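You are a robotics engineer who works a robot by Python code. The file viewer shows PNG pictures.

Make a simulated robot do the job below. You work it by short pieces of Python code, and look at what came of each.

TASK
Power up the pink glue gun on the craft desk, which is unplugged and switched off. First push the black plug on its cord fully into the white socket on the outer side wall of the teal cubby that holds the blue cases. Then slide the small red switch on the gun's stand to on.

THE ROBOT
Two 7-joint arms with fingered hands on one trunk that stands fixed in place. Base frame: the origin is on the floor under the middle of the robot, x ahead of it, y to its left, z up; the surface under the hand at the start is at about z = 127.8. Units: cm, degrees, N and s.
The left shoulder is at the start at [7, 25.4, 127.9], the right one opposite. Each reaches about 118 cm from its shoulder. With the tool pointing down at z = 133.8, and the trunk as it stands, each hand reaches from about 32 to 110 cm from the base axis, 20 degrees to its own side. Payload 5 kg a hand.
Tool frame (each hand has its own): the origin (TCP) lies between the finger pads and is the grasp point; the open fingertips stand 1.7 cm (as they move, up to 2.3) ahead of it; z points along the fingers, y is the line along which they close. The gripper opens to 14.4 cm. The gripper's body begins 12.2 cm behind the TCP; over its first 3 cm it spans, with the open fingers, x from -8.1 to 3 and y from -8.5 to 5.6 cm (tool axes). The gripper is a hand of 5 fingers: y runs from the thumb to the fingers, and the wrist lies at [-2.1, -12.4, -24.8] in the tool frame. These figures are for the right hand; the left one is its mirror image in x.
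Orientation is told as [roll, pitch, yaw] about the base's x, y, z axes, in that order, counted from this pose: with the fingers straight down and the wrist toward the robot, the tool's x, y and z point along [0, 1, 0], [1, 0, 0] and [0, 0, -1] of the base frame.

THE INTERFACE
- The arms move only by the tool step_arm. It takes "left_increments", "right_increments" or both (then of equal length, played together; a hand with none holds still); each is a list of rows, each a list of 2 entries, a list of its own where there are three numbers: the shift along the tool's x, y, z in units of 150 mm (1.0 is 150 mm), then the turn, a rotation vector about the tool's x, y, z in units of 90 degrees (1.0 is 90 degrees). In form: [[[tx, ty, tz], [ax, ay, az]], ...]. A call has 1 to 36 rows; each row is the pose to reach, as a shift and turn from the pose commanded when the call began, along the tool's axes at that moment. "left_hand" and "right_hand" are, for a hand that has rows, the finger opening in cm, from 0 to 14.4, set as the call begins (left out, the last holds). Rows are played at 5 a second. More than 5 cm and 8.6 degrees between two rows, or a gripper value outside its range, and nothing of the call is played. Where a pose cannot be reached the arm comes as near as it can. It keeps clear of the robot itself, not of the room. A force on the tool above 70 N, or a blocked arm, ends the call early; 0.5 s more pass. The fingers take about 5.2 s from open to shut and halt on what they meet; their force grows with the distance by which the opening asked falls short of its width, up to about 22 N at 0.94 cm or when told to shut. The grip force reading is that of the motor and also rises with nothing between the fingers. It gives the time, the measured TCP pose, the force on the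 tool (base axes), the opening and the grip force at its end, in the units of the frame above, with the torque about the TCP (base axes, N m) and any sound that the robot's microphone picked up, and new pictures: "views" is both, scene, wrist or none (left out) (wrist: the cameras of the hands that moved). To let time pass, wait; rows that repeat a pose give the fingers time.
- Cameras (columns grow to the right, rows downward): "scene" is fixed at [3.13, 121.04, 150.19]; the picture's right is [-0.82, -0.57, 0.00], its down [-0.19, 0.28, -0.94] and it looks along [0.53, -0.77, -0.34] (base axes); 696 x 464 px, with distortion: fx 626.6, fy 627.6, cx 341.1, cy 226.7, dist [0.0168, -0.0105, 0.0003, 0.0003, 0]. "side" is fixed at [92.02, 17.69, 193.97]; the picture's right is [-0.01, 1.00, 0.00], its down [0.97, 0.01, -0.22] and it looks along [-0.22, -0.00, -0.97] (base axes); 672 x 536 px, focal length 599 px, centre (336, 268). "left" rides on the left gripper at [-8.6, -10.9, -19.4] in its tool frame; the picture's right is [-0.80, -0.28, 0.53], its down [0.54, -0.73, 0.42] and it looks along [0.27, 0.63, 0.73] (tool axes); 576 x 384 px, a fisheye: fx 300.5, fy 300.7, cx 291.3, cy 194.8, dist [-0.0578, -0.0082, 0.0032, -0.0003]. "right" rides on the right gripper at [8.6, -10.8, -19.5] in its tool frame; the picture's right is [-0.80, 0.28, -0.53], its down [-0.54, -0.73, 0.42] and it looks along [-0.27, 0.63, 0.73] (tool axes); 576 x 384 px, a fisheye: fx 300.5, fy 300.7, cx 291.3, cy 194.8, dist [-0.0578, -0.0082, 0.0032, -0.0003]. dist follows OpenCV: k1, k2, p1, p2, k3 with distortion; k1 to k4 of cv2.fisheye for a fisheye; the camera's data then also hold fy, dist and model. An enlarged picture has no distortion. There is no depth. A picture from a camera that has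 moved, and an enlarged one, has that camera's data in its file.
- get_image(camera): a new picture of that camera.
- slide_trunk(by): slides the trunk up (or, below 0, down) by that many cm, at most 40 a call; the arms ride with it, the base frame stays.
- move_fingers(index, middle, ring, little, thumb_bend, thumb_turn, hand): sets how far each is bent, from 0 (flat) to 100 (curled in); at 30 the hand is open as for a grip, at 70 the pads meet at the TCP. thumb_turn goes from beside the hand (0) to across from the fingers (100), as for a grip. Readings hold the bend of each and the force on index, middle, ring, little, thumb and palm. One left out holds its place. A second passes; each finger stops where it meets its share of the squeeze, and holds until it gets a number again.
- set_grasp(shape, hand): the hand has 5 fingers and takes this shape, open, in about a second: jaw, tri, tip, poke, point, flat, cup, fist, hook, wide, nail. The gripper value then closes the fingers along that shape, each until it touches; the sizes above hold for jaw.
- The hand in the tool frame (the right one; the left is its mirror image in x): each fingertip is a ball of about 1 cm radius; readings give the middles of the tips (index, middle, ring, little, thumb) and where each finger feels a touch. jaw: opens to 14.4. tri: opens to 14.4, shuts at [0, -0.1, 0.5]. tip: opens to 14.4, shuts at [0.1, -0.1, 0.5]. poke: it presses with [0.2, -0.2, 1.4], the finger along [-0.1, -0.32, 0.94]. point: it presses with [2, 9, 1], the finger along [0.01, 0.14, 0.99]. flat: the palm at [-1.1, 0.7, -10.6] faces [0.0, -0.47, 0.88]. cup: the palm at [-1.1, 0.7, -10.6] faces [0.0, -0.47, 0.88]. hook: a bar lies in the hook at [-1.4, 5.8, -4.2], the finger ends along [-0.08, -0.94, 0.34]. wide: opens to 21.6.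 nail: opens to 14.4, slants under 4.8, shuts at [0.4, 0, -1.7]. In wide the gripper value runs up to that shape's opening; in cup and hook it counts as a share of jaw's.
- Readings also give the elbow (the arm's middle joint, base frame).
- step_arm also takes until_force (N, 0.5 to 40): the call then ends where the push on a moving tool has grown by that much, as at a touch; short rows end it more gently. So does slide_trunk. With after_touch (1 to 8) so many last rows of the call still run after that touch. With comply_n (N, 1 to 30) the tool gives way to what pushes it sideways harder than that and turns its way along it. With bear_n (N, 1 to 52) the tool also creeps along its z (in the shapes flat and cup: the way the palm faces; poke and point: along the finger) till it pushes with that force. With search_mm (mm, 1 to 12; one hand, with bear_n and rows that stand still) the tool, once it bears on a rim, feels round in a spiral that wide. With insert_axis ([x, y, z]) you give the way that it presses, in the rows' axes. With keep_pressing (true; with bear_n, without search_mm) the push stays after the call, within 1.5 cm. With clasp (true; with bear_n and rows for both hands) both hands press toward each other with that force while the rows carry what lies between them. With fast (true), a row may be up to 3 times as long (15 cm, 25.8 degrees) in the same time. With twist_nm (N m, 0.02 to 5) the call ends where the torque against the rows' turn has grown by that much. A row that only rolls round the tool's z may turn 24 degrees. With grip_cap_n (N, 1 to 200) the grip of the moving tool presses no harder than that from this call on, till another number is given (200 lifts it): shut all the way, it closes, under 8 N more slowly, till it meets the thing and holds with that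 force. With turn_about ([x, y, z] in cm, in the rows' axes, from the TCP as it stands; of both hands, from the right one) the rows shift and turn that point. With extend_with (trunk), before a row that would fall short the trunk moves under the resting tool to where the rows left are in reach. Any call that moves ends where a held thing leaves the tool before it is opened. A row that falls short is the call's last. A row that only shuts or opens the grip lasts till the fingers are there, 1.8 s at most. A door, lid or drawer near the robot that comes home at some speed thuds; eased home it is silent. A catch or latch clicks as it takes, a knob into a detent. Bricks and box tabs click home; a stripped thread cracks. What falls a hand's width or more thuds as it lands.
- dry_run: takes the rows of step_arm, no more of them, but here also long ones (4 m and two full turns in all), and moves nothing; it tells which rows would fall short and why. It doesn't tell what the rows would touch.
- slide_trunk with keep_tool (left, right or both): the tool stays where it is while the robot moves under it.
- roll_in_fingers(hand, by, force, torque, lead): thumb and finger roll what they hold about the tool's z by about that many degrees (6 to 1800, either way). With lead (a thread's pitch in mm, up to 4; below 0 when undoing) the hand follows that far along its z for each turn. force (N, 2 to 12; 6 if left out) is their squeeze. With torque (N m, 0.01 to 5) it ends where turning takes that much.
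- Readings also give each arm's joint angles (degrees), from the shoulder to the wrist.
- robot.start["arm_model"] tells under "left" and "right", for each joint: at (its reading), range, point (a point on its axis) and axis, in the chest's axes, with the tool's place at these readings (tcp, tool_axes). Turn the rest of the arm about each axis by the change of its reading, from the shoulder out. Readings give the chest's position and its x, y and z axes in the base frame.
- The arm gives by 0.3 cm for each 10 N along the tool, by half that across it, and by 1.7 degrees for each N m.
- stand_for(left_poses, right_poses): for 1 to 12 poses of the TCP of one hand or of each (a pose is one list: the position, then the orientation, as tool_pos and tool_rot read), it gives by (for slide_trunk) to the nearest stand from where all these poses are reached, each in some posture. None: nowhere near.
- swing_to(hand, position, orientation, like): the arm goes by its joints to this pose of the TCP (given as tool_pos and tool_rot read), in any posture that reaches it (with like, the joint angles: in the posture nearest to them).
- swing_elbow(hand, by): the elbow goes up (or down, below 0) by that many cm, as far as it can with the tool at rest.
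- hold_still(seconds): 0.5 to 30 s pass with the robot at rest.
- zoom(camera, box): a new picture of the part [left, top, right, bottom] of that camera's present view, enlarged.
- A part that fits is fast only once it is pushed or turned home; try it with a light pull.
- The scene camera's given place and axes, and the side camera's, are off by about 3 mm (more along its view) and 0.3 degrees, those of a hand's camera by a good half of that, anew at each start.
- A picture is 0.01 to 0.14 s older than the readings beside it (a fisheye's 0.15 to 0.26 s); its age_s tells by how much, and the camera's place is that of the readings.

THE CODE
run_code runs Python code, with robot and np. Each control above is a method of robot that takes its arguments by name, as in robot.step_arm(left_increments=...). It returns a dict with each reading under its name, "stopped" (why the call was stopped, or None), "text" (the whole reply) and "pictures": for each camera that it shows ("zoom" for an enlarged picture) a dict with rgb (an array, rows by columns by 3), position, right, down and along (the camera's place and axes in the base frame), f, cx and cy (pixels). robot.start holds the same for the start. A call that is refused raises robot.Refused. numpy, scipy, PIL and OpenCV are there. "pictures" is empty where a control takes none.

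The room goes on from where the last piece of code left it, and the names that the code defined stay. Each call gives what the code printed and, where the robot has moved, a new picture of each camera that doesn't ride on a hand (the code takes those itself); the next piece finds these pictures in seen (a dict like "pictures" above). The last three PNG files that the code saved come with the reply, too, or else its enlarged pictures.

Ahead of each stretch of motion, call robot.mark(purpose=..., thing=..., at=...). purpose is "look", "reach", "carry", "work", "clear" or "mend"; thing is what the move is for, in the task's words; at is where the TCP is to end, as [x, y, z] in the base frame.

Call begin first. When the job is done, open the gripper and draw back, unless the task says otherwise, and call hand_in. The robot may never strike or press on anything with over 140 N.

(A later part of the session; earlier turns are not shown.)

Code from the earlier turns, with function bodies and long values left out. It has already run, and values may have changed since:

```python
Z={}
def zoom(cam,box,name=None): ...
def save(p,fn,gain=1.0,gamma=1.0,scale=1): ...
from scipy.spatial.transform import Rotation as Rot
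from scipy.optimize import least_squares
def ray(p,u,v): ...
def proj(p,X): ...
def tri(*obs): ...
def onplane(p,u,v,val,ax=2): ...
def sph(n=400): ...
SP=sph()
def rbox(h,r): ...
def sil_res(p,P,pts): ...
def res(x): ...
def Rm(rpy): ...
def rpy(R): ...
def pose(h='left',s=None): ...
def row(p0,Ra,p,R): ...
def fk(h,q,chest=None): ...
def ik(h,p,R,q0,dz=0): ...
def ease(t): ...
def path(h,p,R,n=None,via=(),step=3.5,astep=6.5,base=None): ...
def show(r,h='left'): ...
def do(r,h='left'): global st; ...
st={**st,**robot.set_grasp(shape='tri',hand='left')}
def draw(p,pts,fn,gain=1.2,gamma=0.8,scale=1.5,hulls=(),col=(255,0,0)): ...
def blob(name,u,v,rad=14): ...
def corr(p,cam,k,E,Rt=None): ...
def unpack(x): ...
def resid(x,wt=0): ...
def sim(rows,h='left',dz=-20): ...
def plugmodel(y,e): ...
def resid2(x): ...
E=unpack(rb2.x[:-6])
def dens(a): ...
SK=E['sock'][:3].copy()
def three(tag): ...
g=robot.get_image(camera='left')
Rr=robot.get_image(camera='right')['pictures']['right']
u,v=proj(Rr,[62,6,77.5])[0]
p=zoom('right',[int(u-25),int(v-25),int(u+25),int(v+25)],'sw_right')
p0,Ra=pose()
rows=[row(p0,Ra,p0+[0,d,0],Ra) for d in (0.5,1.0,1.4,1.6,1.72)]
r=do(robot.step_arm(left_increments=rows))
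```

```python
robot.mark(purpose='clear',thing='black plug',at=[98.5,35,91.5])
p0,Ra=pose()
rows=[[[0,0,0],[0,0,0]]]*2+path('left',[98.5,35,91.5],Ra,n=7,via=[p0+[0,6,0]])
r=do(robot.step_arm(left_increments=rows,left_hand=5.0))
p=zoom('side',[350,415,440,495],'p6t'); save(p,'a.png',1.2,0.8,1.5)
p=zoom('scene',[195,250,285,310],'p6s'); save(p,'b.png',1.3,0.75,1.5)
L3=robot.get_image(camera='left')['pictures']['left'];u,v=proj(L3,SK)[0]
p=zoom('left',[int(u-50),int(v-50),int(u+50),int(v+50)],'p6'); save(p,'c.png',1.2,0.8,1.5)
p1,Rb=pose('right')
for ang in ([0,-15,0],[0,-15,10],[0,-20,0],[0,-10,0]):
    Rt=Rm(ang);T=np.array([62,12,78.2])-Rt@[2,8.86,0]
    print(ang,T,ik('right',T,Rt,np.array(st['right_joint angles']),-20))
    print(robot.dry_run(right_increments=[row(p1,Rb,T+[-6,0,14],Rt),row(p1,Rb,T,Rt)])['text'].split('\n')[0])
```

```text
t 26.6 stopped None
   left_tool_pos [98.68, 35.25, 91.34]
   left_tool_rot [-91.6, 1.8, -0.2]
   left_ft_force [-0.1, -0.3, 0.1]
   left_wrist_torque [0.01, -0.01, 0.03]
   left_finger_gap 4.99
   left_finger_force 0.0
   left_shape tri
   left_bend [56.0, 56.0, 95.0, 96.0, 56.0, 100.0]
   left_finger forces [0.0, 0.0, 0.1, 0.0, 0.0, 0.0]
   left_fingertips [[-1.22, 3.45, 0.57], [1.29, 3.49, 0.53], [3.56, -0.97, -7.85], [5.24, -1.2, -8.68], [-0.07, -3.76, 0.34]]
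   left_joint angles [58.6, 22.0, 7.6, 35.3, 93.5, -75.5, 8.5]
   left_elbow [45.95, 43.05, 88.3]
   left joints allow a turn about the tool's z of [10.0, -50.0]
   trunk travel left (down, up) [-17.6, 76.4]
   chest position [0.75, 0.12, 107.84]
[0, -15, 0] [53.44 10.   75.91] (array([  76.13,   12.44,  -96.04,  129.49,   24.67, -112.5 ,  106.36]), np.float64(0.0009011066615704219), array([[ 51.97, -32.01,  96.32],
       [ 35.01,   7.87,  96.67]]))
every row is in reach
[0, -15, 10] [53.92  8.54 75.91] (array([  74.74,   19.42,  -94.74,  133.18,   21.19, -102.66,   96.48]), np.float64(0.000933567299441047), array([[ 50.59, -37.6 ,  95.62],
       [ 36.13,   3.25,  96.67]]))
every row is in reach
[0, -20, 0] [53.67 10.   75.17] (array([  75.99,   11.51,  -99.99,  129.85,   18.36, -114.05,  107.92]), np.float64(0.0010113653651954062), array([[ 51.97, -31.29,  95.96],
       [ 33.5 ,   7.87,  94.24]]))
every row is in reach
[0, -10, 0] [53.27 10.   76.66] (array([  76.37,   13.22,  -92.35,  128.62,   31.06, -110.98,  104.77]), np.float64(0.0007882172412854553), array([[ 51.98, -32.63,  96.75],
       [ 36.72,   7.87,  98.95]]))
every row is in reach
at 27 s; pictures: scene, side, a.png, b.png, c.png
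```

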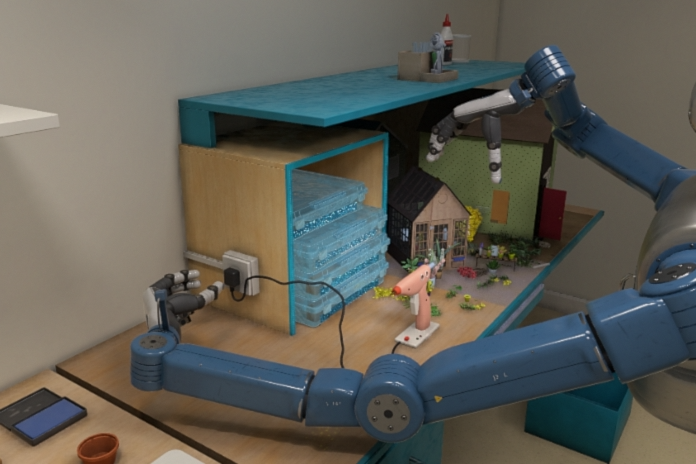

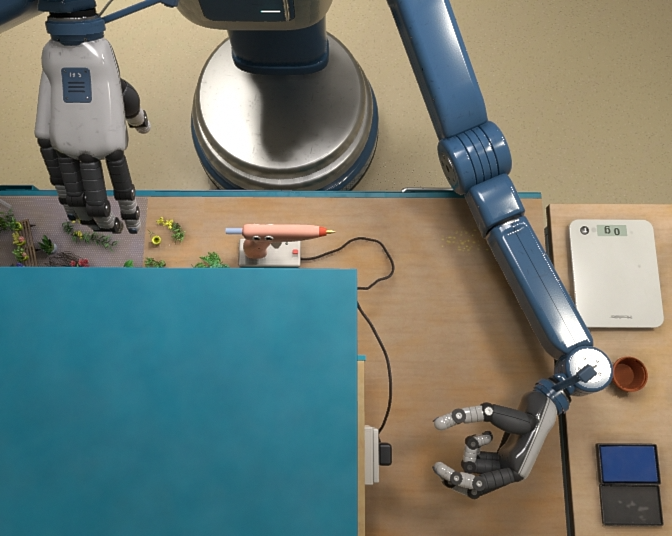

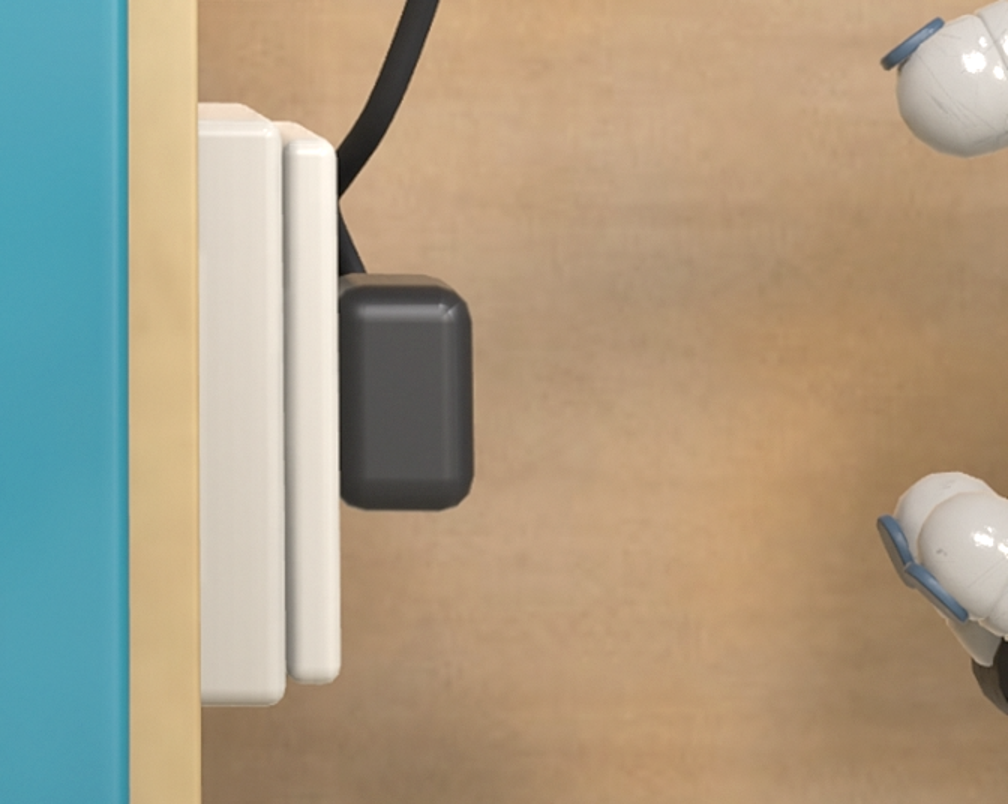

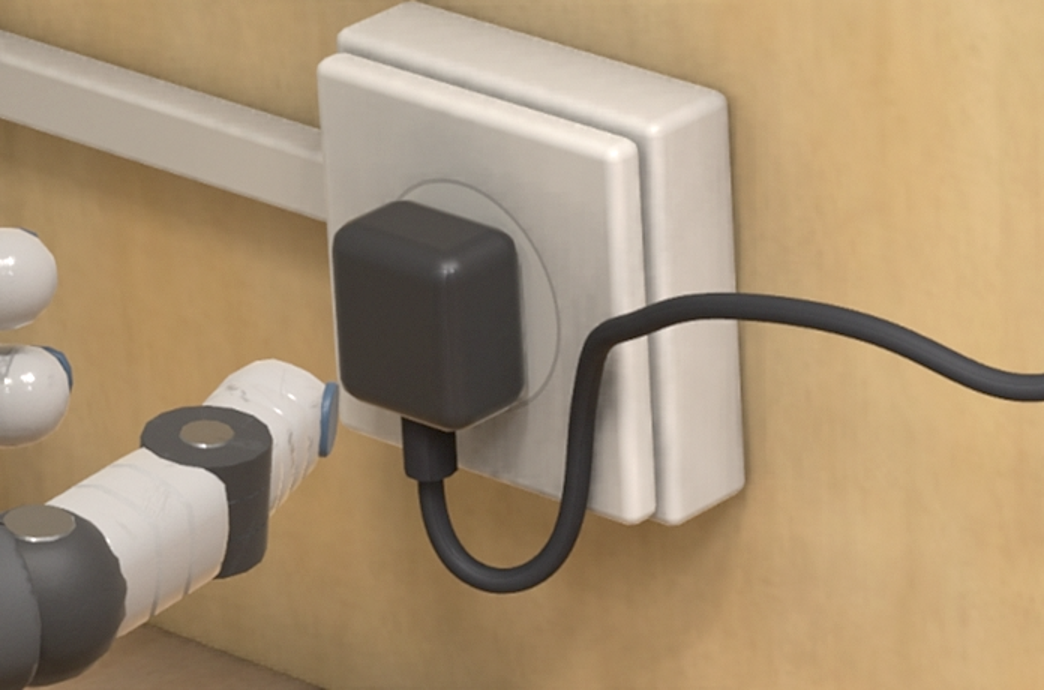

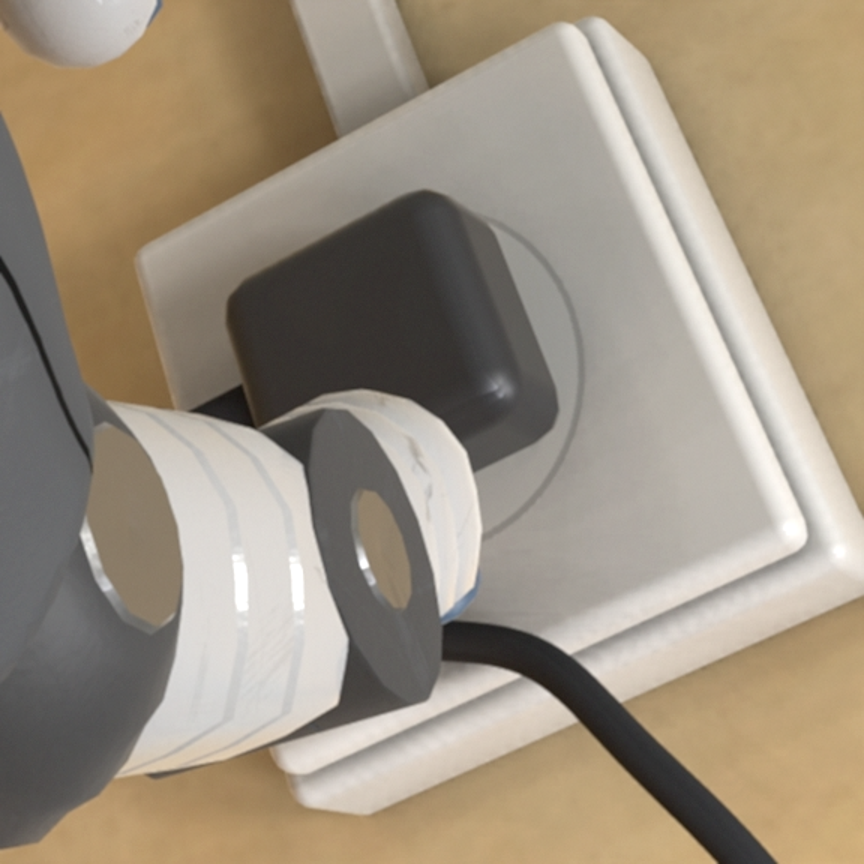

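```python
RS=Rm([0,-15,8]);tipT=np.array([2,8.86,0])
T1=np.array([57.5,12,83])-RS@tipT
robot.mark(purpose='reach',thing='small red switch',at=list(map(float,np.array([62,11.3,78.2])-RS@tipT)))
rows=path('right',T1,RS,via=[[47,3,106]])
p1,Rb=pose('right')
ok=True
for t,a in rows:
    p=p1+Rb@np.array(t)*15;R=Rb@Rot.from_rotvec(np.array(a)*90,degrees=True).as_matrix();tp=p+R@tipT
    print(tp,end=' ')
    if tp[2]<98 and tp[0]>58.2: ok=False
dr=robot.dry_run(right_increments=rows)['text'];print(ok,dr)
sim(rows,'right')
if ok and dr.startswith('every'):
    do(robot.set_grasp(shape='point',hand='right'),'right')
    r=do(robot.step_arm(right_increments=rows),'right')
    R1=robot.get_image(camera='right')['pictures']['right'];save(R1,'a.png',1,1,2)
    p=zoom('scene',[370,240,580,380],'r1s'); save(p,'b.png',1.1,0.9,1.5)
    p=zoom('side',[200,120,380,280],'r1t'); save(p,'c.png',1,1,1.5)
```

```text
[ 67.75  -8.12 114.91] [ 66.54  -6.72 114.05] [ 65.19  -5.08 112.91] [ 63.76  -3.27 111.45] [ 62.35  -1.37 109.65] [ 61.05   0.56 107.52] [ 59.9    2.42 105.09] [ 58.96   4.18 102.43] [58.25  5.77 99.61] [57.75  7.19 96.74] [57.44  8.42 93.89] [57.29  9.47 91.17] [57.26 10.34 88.65] [57.31 11.05 86.4 ] [57.4  11.6  84.49] [57.5 12.  83. ] True every row is in reach
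right fingertips at the last pose, as now bent (base frame): [[56.9, 10.7, 82.4], [57.3, 8.2, 82.3], [57.6, 5.9, 82.9], [56.9, 3.6, 85.4], [41.2, 7.5, 78.4]]
[ 59.05 -10.15 113.29] [  0. -10.   0.] [ 101.   38.  -59.  127.   70. -111.   78.] 0.0 [ 45. -51. 117.  42. -12. 135.]
[ 57.86  -8.81 112.41] [  0. -11.   1.] [ 101.   36.  -60.  128.   70. -112.   80.] 0.0 [ 46. -50. 117.  41. -11. 134.]
[ 56.53  -7.23 111.23] [  0. -11.   1.] [ 101.   34.  -61.  130.   70. -112.   83.] 0.0 [ 46. -49. 117.  40. -10. 133.]
[ 55.13  -5.5  109.72] [  0. -11.   2.] [ 100.   32.  -62.  132.   69. -113.   86.] 0.0 [ 47. -48. 117.  38.  -8. 132.]
[ 53.75  -3.68 107.87] [  0. -12.   2.] [ 100.   30.  -63.  134.   68. -114.   90.] 0.0 [ 48. -46. 116.  37.  -6. 130.]
[ 52.48  -1.85 105.68] [  0. -12.   3.] [  99.   28.  -65.  136.   66. -115.   93.] 0.0 [ 49. -44. 116.  35.  -5. 127.]
[ 51.37  -0.07 103.2 ] [  0. -12.   3.] [  98.   25.  -68.  138.   64. -115.   97.] 0.0 [ 50. -42. 115.  34.  -3. 125.]
[ 50.48   1.59 100.48] [  0. -13.   4.] [  96.   23.  -71.  139.   61. -115.  100.] 0.0 [ 51. -40. 114.  33.  -2. 122.]
[49.8   3.09 97.61] [  0. -13.   5.] [  95.   21.  -75.  140.   57. -115.  102.] 0.0 [ 52. -39. 113.  32.  -0. 119.]
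[49.34  4.42 94.68] [  0. -13.   5.] [  93.   19.  -78.  141.   53. -115.  104.] 0.0 [ 52. -37. 111.  32.   1. 116.]
[49.08  5.57 91.79] [  0. -14.   6.] [  91.   17.  -82.  141.   49. -114.  106.] 0.0 [ 53. -36. 109.  31.   2. 113.]
[48.97  6.53 89.02] [  0. -14.   6.] [  90.   16.  -86.  141.   45. -113.  107.] 0.0 [ 53. -35. 108.  31.   2. 110.]
[48.97  7.33 86.45] [  0. -14.   7.] [  88.   15.  -89.  140.   41. -112.  107.] 0.0 [ 53. -34. 106.  31.   3. 107.]
[49.06  7.97 84.16] [  0. -15.   7.] [  87.   15.  -92.  140.   37. -111.  108.] 0.0 [ 53. -34. 105.  31.   4. 105.]
[49.18  8.47 82.23] [  0. -15.   8.] [  86.   14.  -95.  139.   35. -110.  108.] 0.0 [ 53. -34. 104.  31.   4. 103.]
[49.3   8.83 80.71] [  0. -15.   8.] [  85.   14.  -97.  138.   32. -109.  109.] 0.0 [ 53. -33. 103.  31.   4. 101.]
t 28.2 stopped None
   right_tool_pos [59.97, -11.28, 113.9]
   right_tool_rot [0.0, -10.3, -0.2]
   right_ft_force [0.6, 0.0, -0.4]
   right_wrist_torque [0.0, -0.01, 0.01]
   right_finger_gap 0.0
   right_finger_force 0.0
   right_shape point
   right_bend [26.0, 96.0, 97.0, 98.0, 100.0, 65.0]
   right_finger forces [0.0, 0.0, 0.0, 0.0, 0.0, 0.0]
   right_fingertips [[2.06, 9.36, -0.19], [-1.34, -1.12, -7.48], [-3.47, -1.51, -8.3], [-5.34, -1.47, -8.99], [2.56, 4.62, -3.79]]
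   right_joint angles [101.3, 38.8, -58.7, 126.3, 70.5, -110.8, 76.3]
   right_elbow [44.41, -52.55, 117.16]
   trunk travel left (down, up) [-17.6, 76.4]
   chest position [0.74, 0.12, 107.84]
t 32.7 stopped None
   right_tool_pos [49.04, 8.68, 80.79]
   right_tool_rot [-0.1, -14.8, 8.3]
   right_ft_force [-0.6, 0.1, -0.1]
   right_wrist_torque [-0.02, -0.01, 0.02]
   right_finger_gap 13.63
   right_finger_force 0.1
   right_shape point
   right_bend [28.0, 100.0, 100.0, 100.0, 98.0, 87.0]
   right_finger forces [0.1, 0.0, 0.0, 0.0, 0.0, 0.0]
   right_fingertips [[1.84, 8.89, 0.0], [-1.35, -0.95, -8.26], [-3.57, -1.43, -8.86], [-5.2, -1.4, -9.46], [2.47, 4.46, -3.86]]
   right_joint angles [101.6, 10.5, -108.0, 139.5, 41.3, -99.8, 123.4]
   right_elbow [52.74, -30.23, 116.14]
   right joints allow a turn about the tool's z of [50.0, -170.0]
   trunk travel left (down, up) [-17.6, 76.4]
   chest position [0.58, 0.14, 107.79]
at 33 s; pictures: scene, side, a.png, b.png, c.png
```

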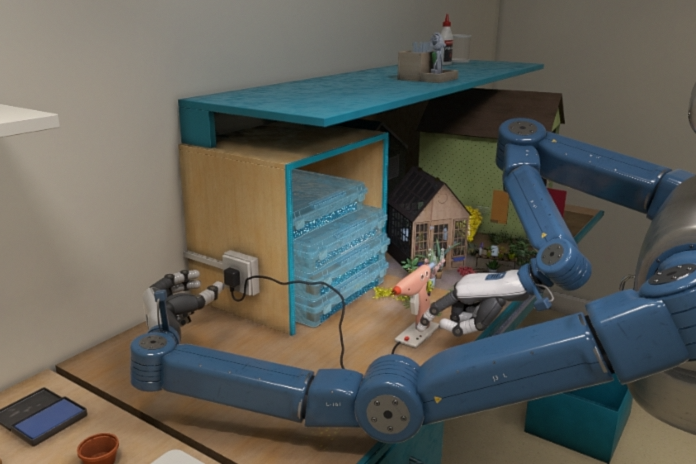

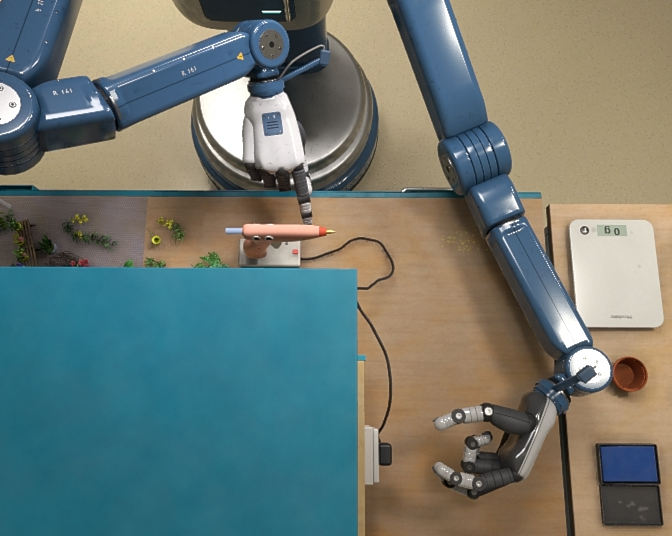

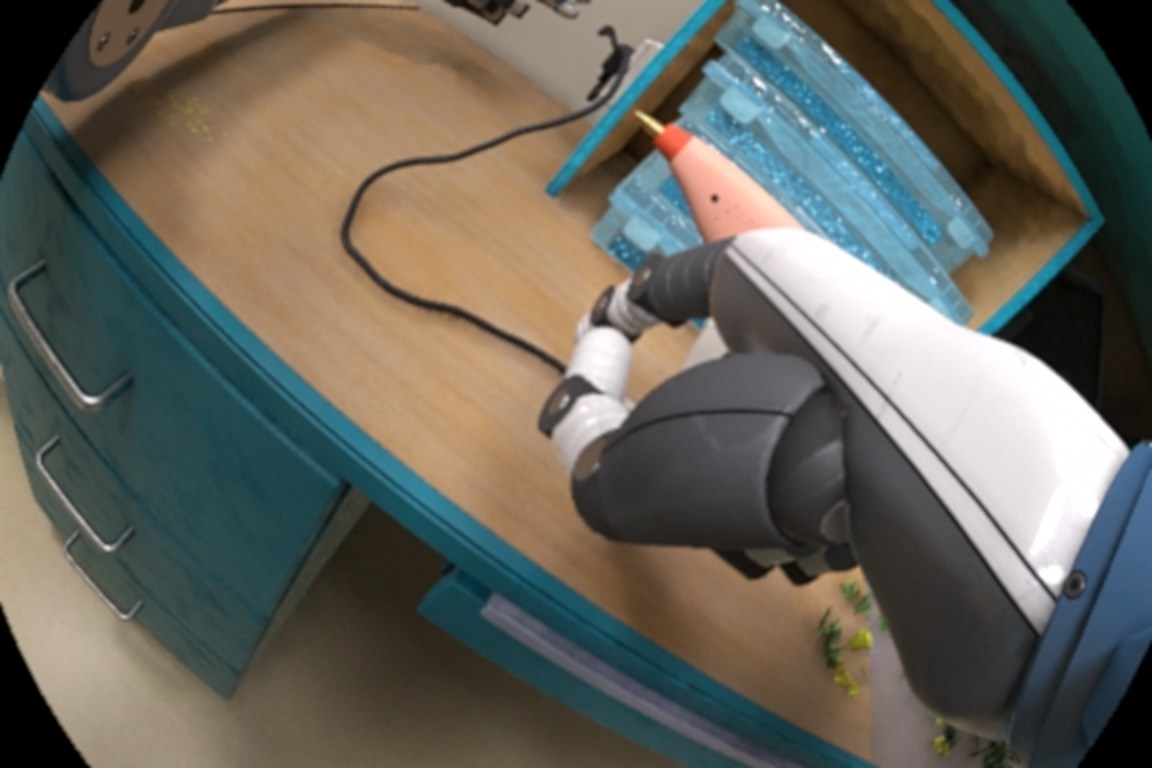

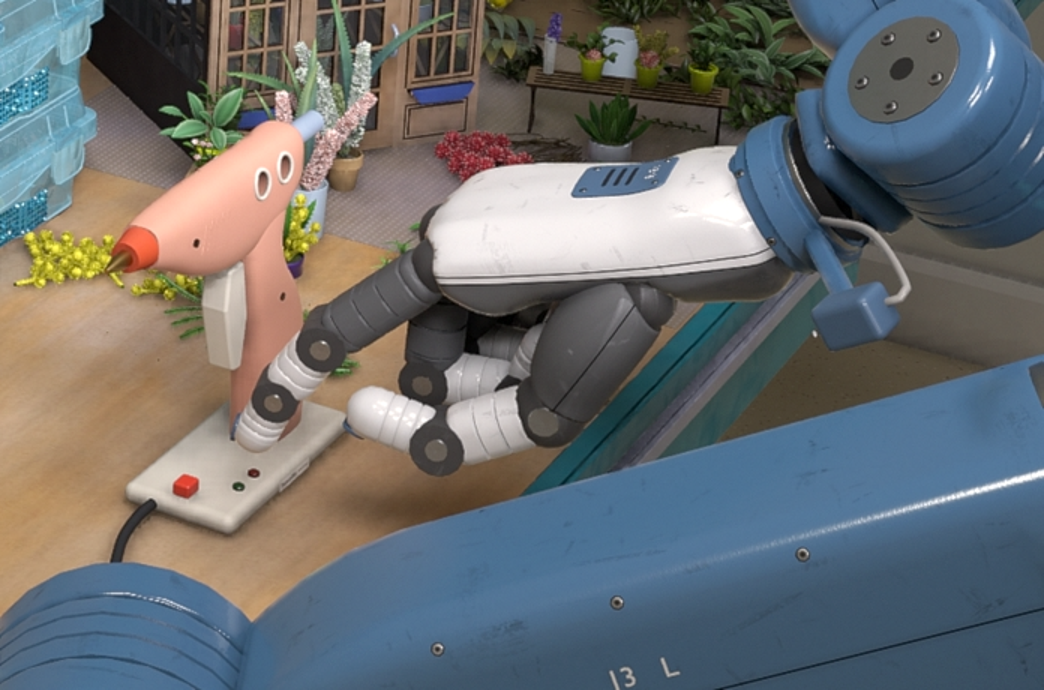

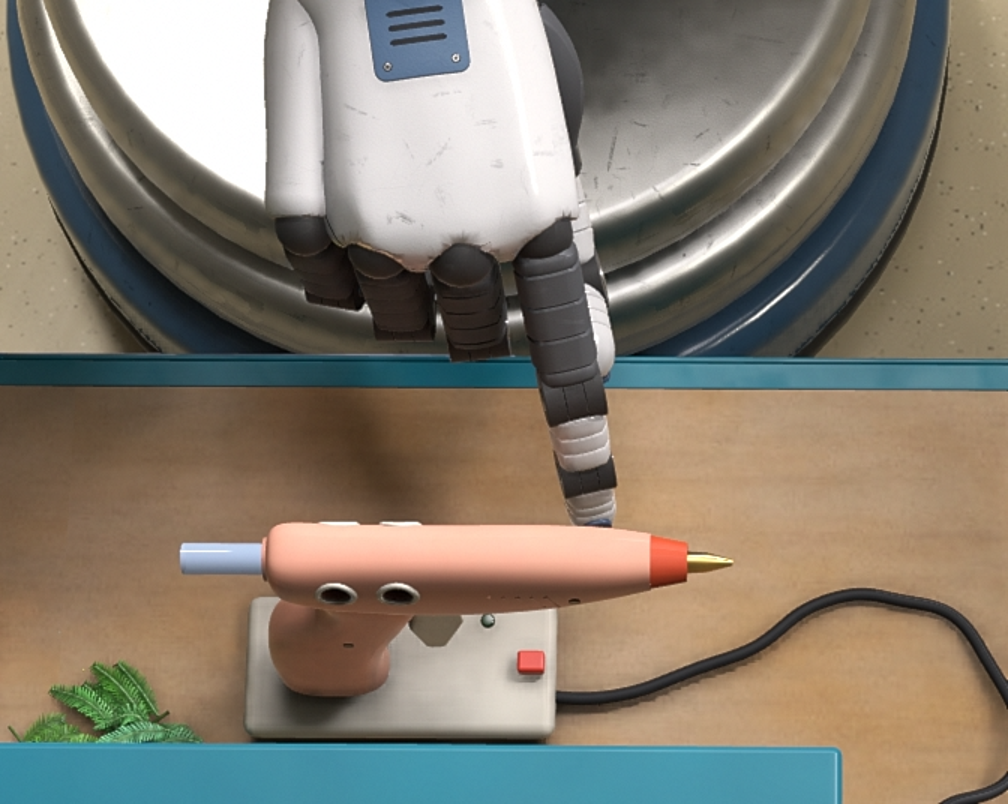

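```python
Cs=corr(Z['r1s'],'scene',0,E);Ct=corr(Z['r1t'],'side',0,E)
p1,Rb=pose('right');tips=np.array(st['right_fingertips'])@Rb.T+p1;print(tips)
def ontool(C,u,v,xt):
    o,d=ray(C,u/1.5,v/1.5);n=Rb[:,0];t=(xt-(o-p1)@n)/(d@n);X=o+t*d;return X,Rb.T@(X-p1)
print('thumb IP',ontool(Cs,435,450,3.4));print('thumb MP',ontool(Cs,543,423,2.8));print('mid PIP',ontool(Cs,421,384,-0.3))
print('idx PIP',ontool(Cs,319,350,2.8),tri((Cs,319/1.5,350/1.5),(Ct,606/1.5,392/1.5)));print('idx DIP',ontool(Cs,274,403,2.8),tri((Cs,274/1.5,403/1.5),(Ct,616/1.5,462/1.5)))
print('idx MCP top',tri((Cs,425/1.5,245/1.5),(Ct,548/1.5,240/1.5)))
a=corr(Z['stand_scene2'],'scene',0,E);b=corr(Z['sw_side2'],'side',0,E)
os_=np.array([(339,440),(340,458),(352,425),(366,416),(385,420),(398,426),(399,445),(388,460),(374,471),(355,466)])/1.5
ot_=np.array([(455,385),(455,440),(470,369),(550,369),(571,385),(570,440),(480,472),(550,472)])/1.5
rr=least_squares(lambda x:np.r_[sil_res(a,rbox(x[3:6],.1)+x[:3],os_),sil_res(b,rbox(x[3:6],.1)+x[:3],ot_)],[62,9.2,77.4,.45,.55,.3]);print('switch',rr.x)
print('stand corner',tri((a,240/1.5,445/1.5),(b,590/1.5,705/1.5)))
print('cord exit',tri((a,292/1.5,484/1.5),(b,618/1.5,565/1.5)))
for uv in [(150,268),(200,276),(240,262)]: print('barrel under',onplane(Cs,uv[0]/1.5,uv[1]/1.5,62,0))
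p=zoom('scene',[385,285,495,358],'r1s2');draw(corr(p,'scene',0,E),tips,'a.png',1,1,hulls=[t+SP*.95 for t in tips[[0,4]]])
```

```text
[[57.28 11.74 83.06]
 [46.24  6.92 88.54]
 [45.94  4.64 89.  ]
 [46.06  3.01 89.59]
 [51.97 11.61 85.66]]
thumb IP (array([48.69, 12.07, 84.9 ]), array([ 3.4 ,  1.19, -3.95]))
thumb MP (array([44.5 , 10.86, 86.97]), array([ 2.8 , -2.46, -7.05]))
mid PIP (array([50.98,  8.67, 85.85]), array([-0.3 ,  3.15, -4.4 ]))
idx PIP (array([54.23, 12.28, 88.08]), array([ 2.8 ,  7.33, -5.6 ])) (array([54.29, 12.43, 88.08]), [0.13, 0.13])
idx DIP (array([56.09, 12.54, 85.05]), array([ 2.8 ,  8.37, -2.2 ])) (array([56.07, 12.74, 85.12]), [0.07, 0.07])
idx MCP top (array([50.52, 10.55, 93.37]), [0.07, 0.07])
switch [62.02  9.18 77.43  0.45  0.54  0.3 ]
stand corner (array([64.59,  9.89, 76.85]), [0.08, 0.08])
cord exit (array([63.19, 10.14, 76.56]), [0.03, 0.03])
barrel under [62.   13.4  90.25]
barrel under [62.    8.68 87.96]
barrel under [62.    4.79 87.11]
at 33 s; pictures: a.png
```

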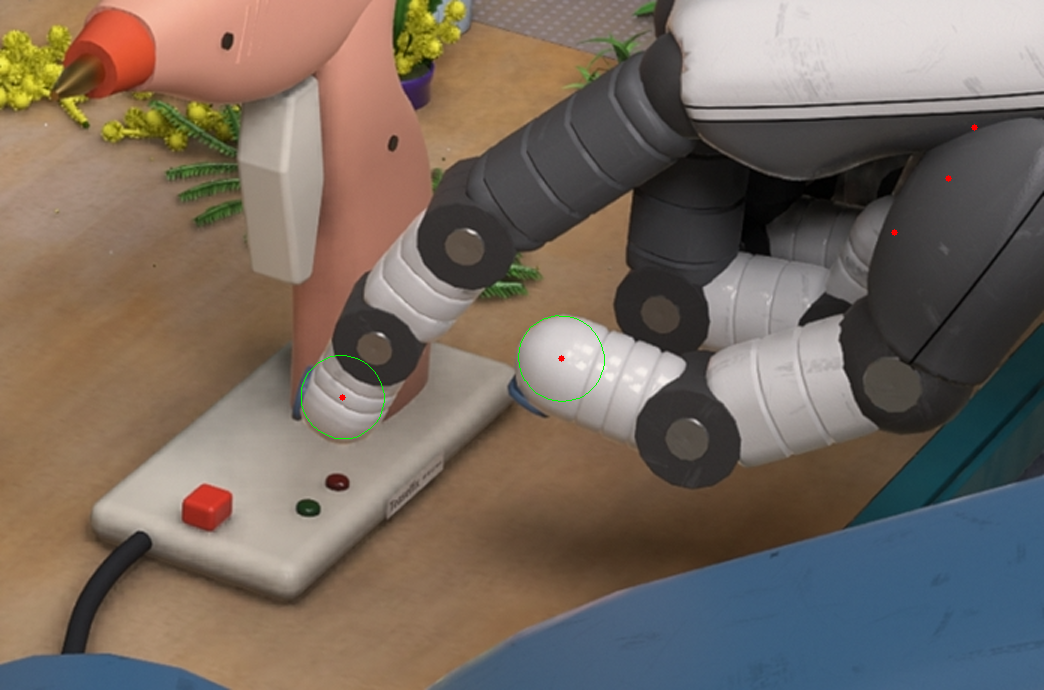

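```python
tipT=np.array(st['right_fingertips'][0])
p1,Rb=pose('right')
T2=np.array([61.95,11.3,78.15])-Rb@tipT
r=do(robot.step_arm(right_increments=path('right',T2,Rb,n=6,via=[T2+[-1,0.5,1.5]])),'right')
def swlook(tag):
    p1,Rb=pose('right');tips=np.array(st['right_fingertips'])@Rb.T+p1;print('tip',tips[0])
    p=zoom('scene',[375,300,465,360],tag+'s');draw(corr(p,'scene',0,E),tips[:1],'a.png',1,1,hulls=[tips[0]+SP*.95])
    p=zoom('side',[262,222,332,278],tag+'t');draw(corr(p,'side',0,E),tips[:1],'b.png',1,1,hulls=[tips[0]+SP*.95])
swlook('s1')
```

```text
t 34.2 stopped None
   right_tool_pos [53.88, 8.26, 75.93]
   right_tool_rot [-0.1, -14.6, 8.4]
   right_ft_force [0.0, 0.2, 0.0]
   right_wrist_torque [0.03, 0.04, -0.02]
   right_finger_gap 13.63
   right_finger_force 0.0
   right_shape point
   right_bend [28.0, 100.0, 100.0, 100.0, 98.0, 87.0]
   right_finger forces [0.0, 0.1, 0.0, 0.0, 0.0, 0.1]
   right_fingertips [[1.84, 8.89, 0.0], [-1.35, -0.95, -8.26], [-3.57, -1.43, -8.86], [-5.2, -1.4, -9.46], [2.47, 4.46, -3.86]]
   right_joint angles [98.7, 12.8, -114.1, 133.9, 33.9, -93.2, 120.9]
   right_elbow [53.01, -32.71, 113.39]
   right joints allow a turn about the tool's z of [60.0, -190.0]
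   trunk travel left (down, up) [-17.6, 76.4]
   chest position [0.72, 0.13, 107.88]
tip [62.12 11.34 78.17]
at 34 s; pictures: scene, side, a.png, b.png
```

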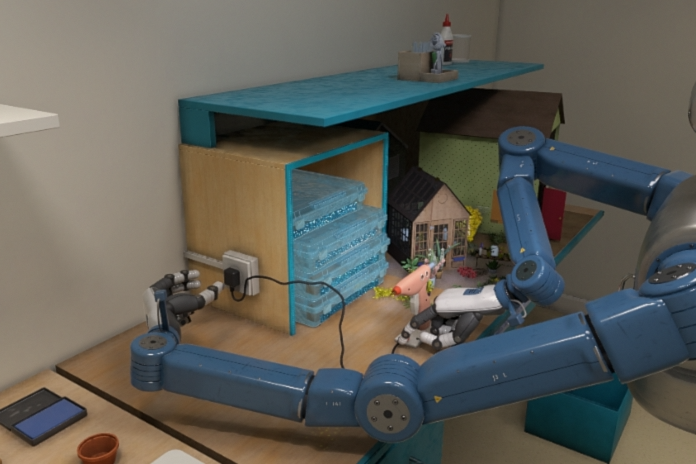

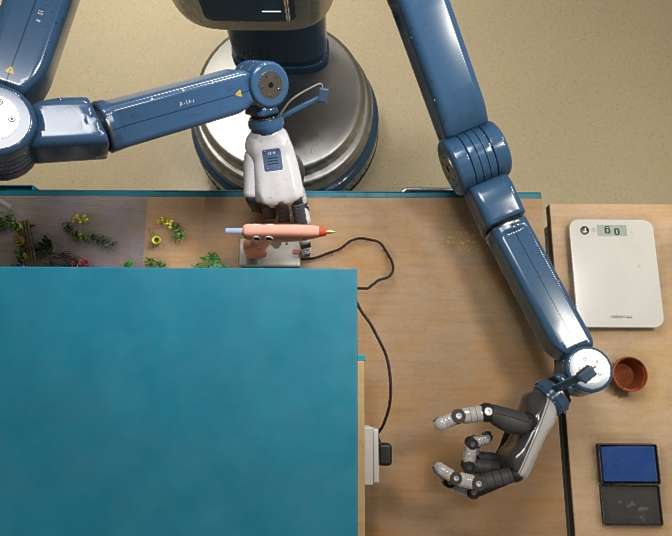

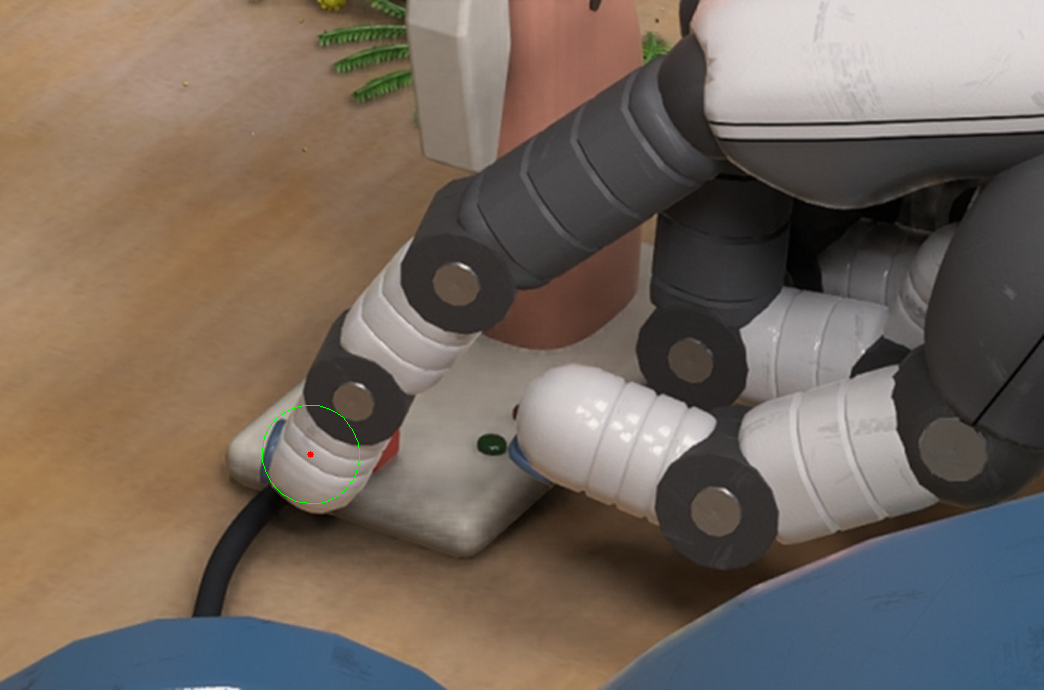

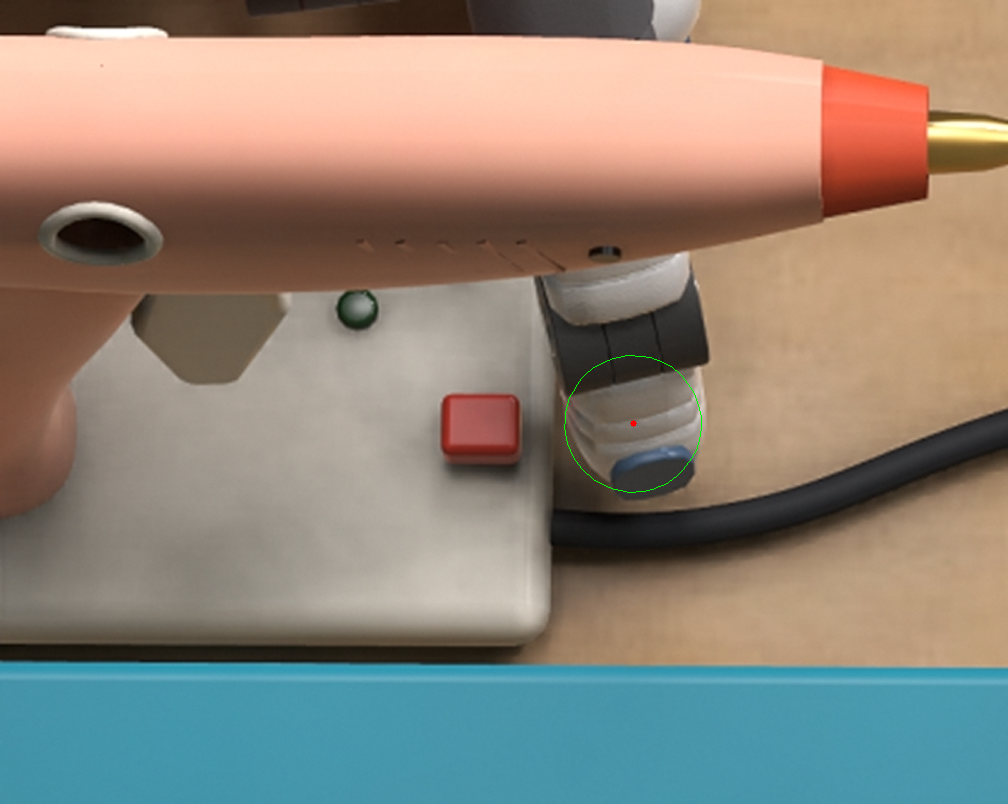

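```python
p1,Rb=pose('right')
robot.mark(purpose='work',thing='small red switch',at=list(map(float,p1+[0,-1.9,0.06])))
rows=[row(p1,Rb,p1+[-0.03,-d,0.06],Rb) for d in (0.25,0.5,0.7,0.85,1.0,1.15,1.3,1.45,1.6,1.75,1.9)]
r=do(robot.step_arm(right_increments=rows,until_force=5),'right')
swlook('s2')
```

```text
t 36.7 stopped None
   right_tool_pos [53.77, 6.31, 76.0]
   right_tool_rot [-0.1, -14.8, 8.6]
   right_ft_force [0.1, 2.8, -0.3]
   right_wrist_torque [-0.04, -0.01, 0.12]
   right_finger_gap 0.0
   right_finger_force 0.0
   right_shape point
   right_bend [28.0, 100.0, 100.0, 100.0, 98.0, 87.0]
   right_finger forces [1.5, 0.0, 0.1, 0.0, 0.1, 0.1]
   right_fingertips [[1.96, 8.92, 0.02], [-1.35, -0.95, -8.26], [-3.57, -1.43, -8.86], [-5.2, -1.4, -9.46], [2.47, 4.46, -3.86]]
   right_touch [[1.23, 8.7, 0.41], None, None, None, None]
   right_joint angles [98.9, 15.4, -114.8, 135.9, 32.6, -92.8, 120.4]
   right_elbow [52.42, -34.37, 113.3]
   right joints allow a turn about the tool's z of [60.0, -200.0]
   trunk travel left (down, up) [-17.6, 76.4]
   chest position [0.71, 0.14, 107.88]
   heard click
tip [62.01  9.54 78.26]
at 37 s; pictures: scene, side, a.png, b.png
```

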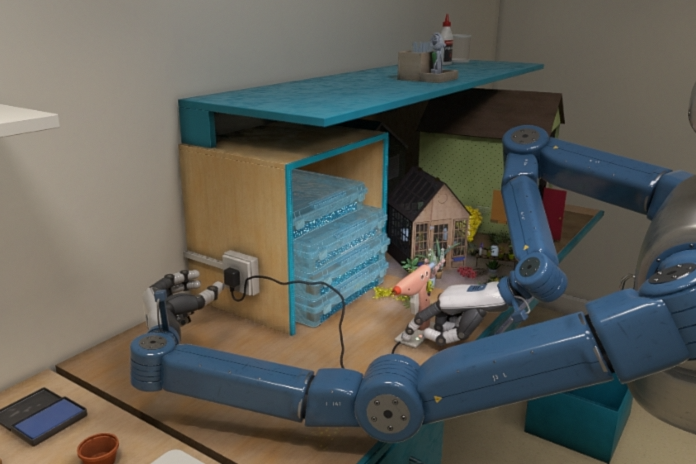

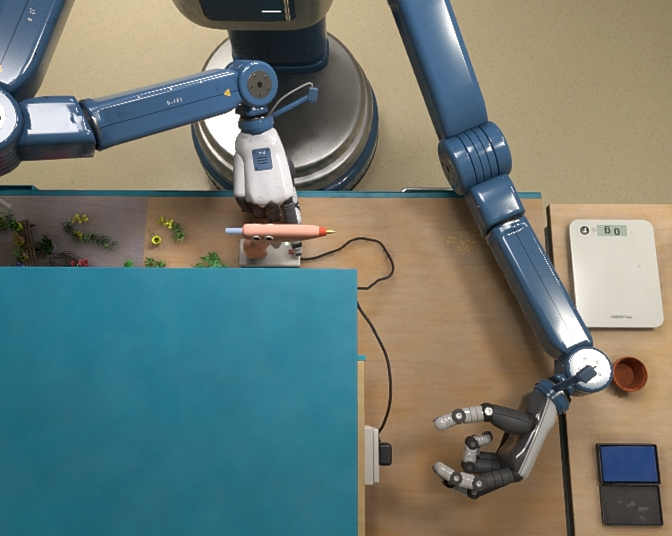

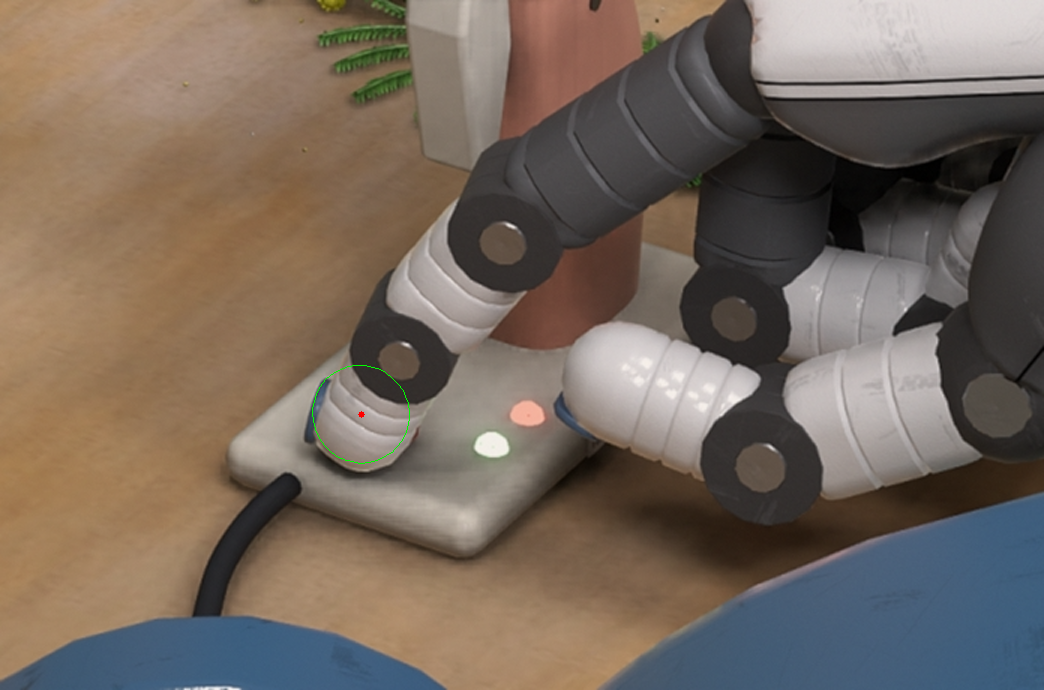

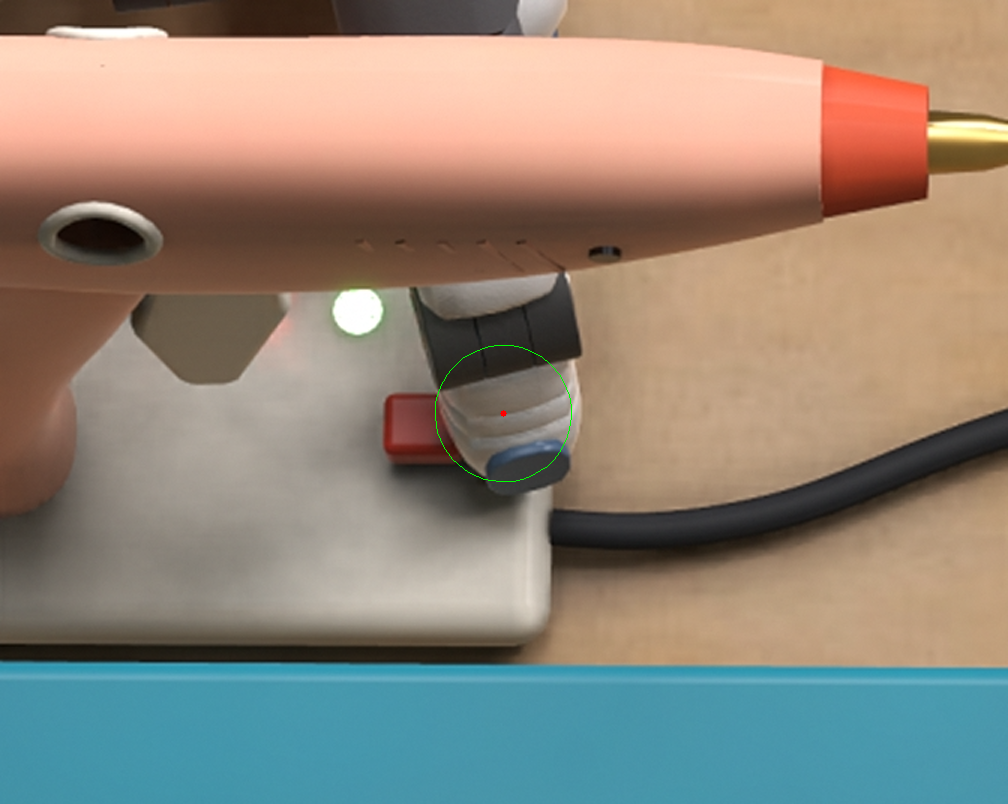

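```python
p1,Rb=pose('right')
for tp in ([52.5,14,87],[54,14,86],[55.5,13,85]):
    T3=np.array(tp)-Rb@tipT
    rows=path('right',T3,Rb,n=9,via=[p1+[0,2.5,1.5],p1+[-5,3.5,5]])
    dr=robot.dry_run(right_increments=rows)['text'];print(tp,dr)
    if dr.startswith('every'): break
if dr.startswith('every'):
    robot.mark(purpose='clear',thing='small red switch',at=list(map(float,T3)))
    r=do(robot.step_arm(right_increments=rows),'right')
p=zoom('scene',[375,300,465,360],'f1'); save(p,'a.png',1,1,1.5)
p=zoom('side',[262,222,332,278],'f2'); save(p,'b.png',1,1,1.5)
p=zoom('side',[350,415,440,495],'f3'); save(p,'c.png',1.2,0.8,1.5)
```

```text
[52.5, 14, 87] every row is in reach
right fingertips at the last pose, as now bent (base frame): [[52.5, 14.1, 87.0], [41.4, 9.1, 92.3], [41.2, 6.9, 92.9], [41.3, 5.2, 93.5], [47.2, 13.9, 89.5]]
t 39.0 stopped None
   right_tool_pos [44.34, 10.92, 84.48]
   right_tool_rot [0.1, -15.0, 8.2]
   right_ft_force [0.5, 0.1, 0.7]
   right_wrist_torque [-0.01, -0.04, -0.01]
   right_finger_gap 13.63
   right_finger_force 0.0
   right_shape point
   right_bend [28.0, 100.0, 100.0, 100.0, 98.0, 87.0]
   right_finger forces [0.1, 0.0, 0.0, 0.0, 0.0, 0.1]
   right_fingertips [[1.92, 8.89, 0.06], [-1.35, -0.95, -8.26], [-3.57, -1.43, -8.86], [-5.2, -1.4, -9.46], [2.47, 4.46, -3.86]]
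   right_joint angles [104.8, 4.2, -102.1, 141.3, 50.1, -105.2, 128.5]
   right_elbow [52.59, -25.13, 118.97]
   right joints allow a turn about the tool's z of [40.0, -20.0]
   trunk travel left (down, up) [-17.6, 76.4]
   chest position [0.55, 0.23, 107.89]
at 39 s; pictures: scene, side, a.png, b.png, c.png
```

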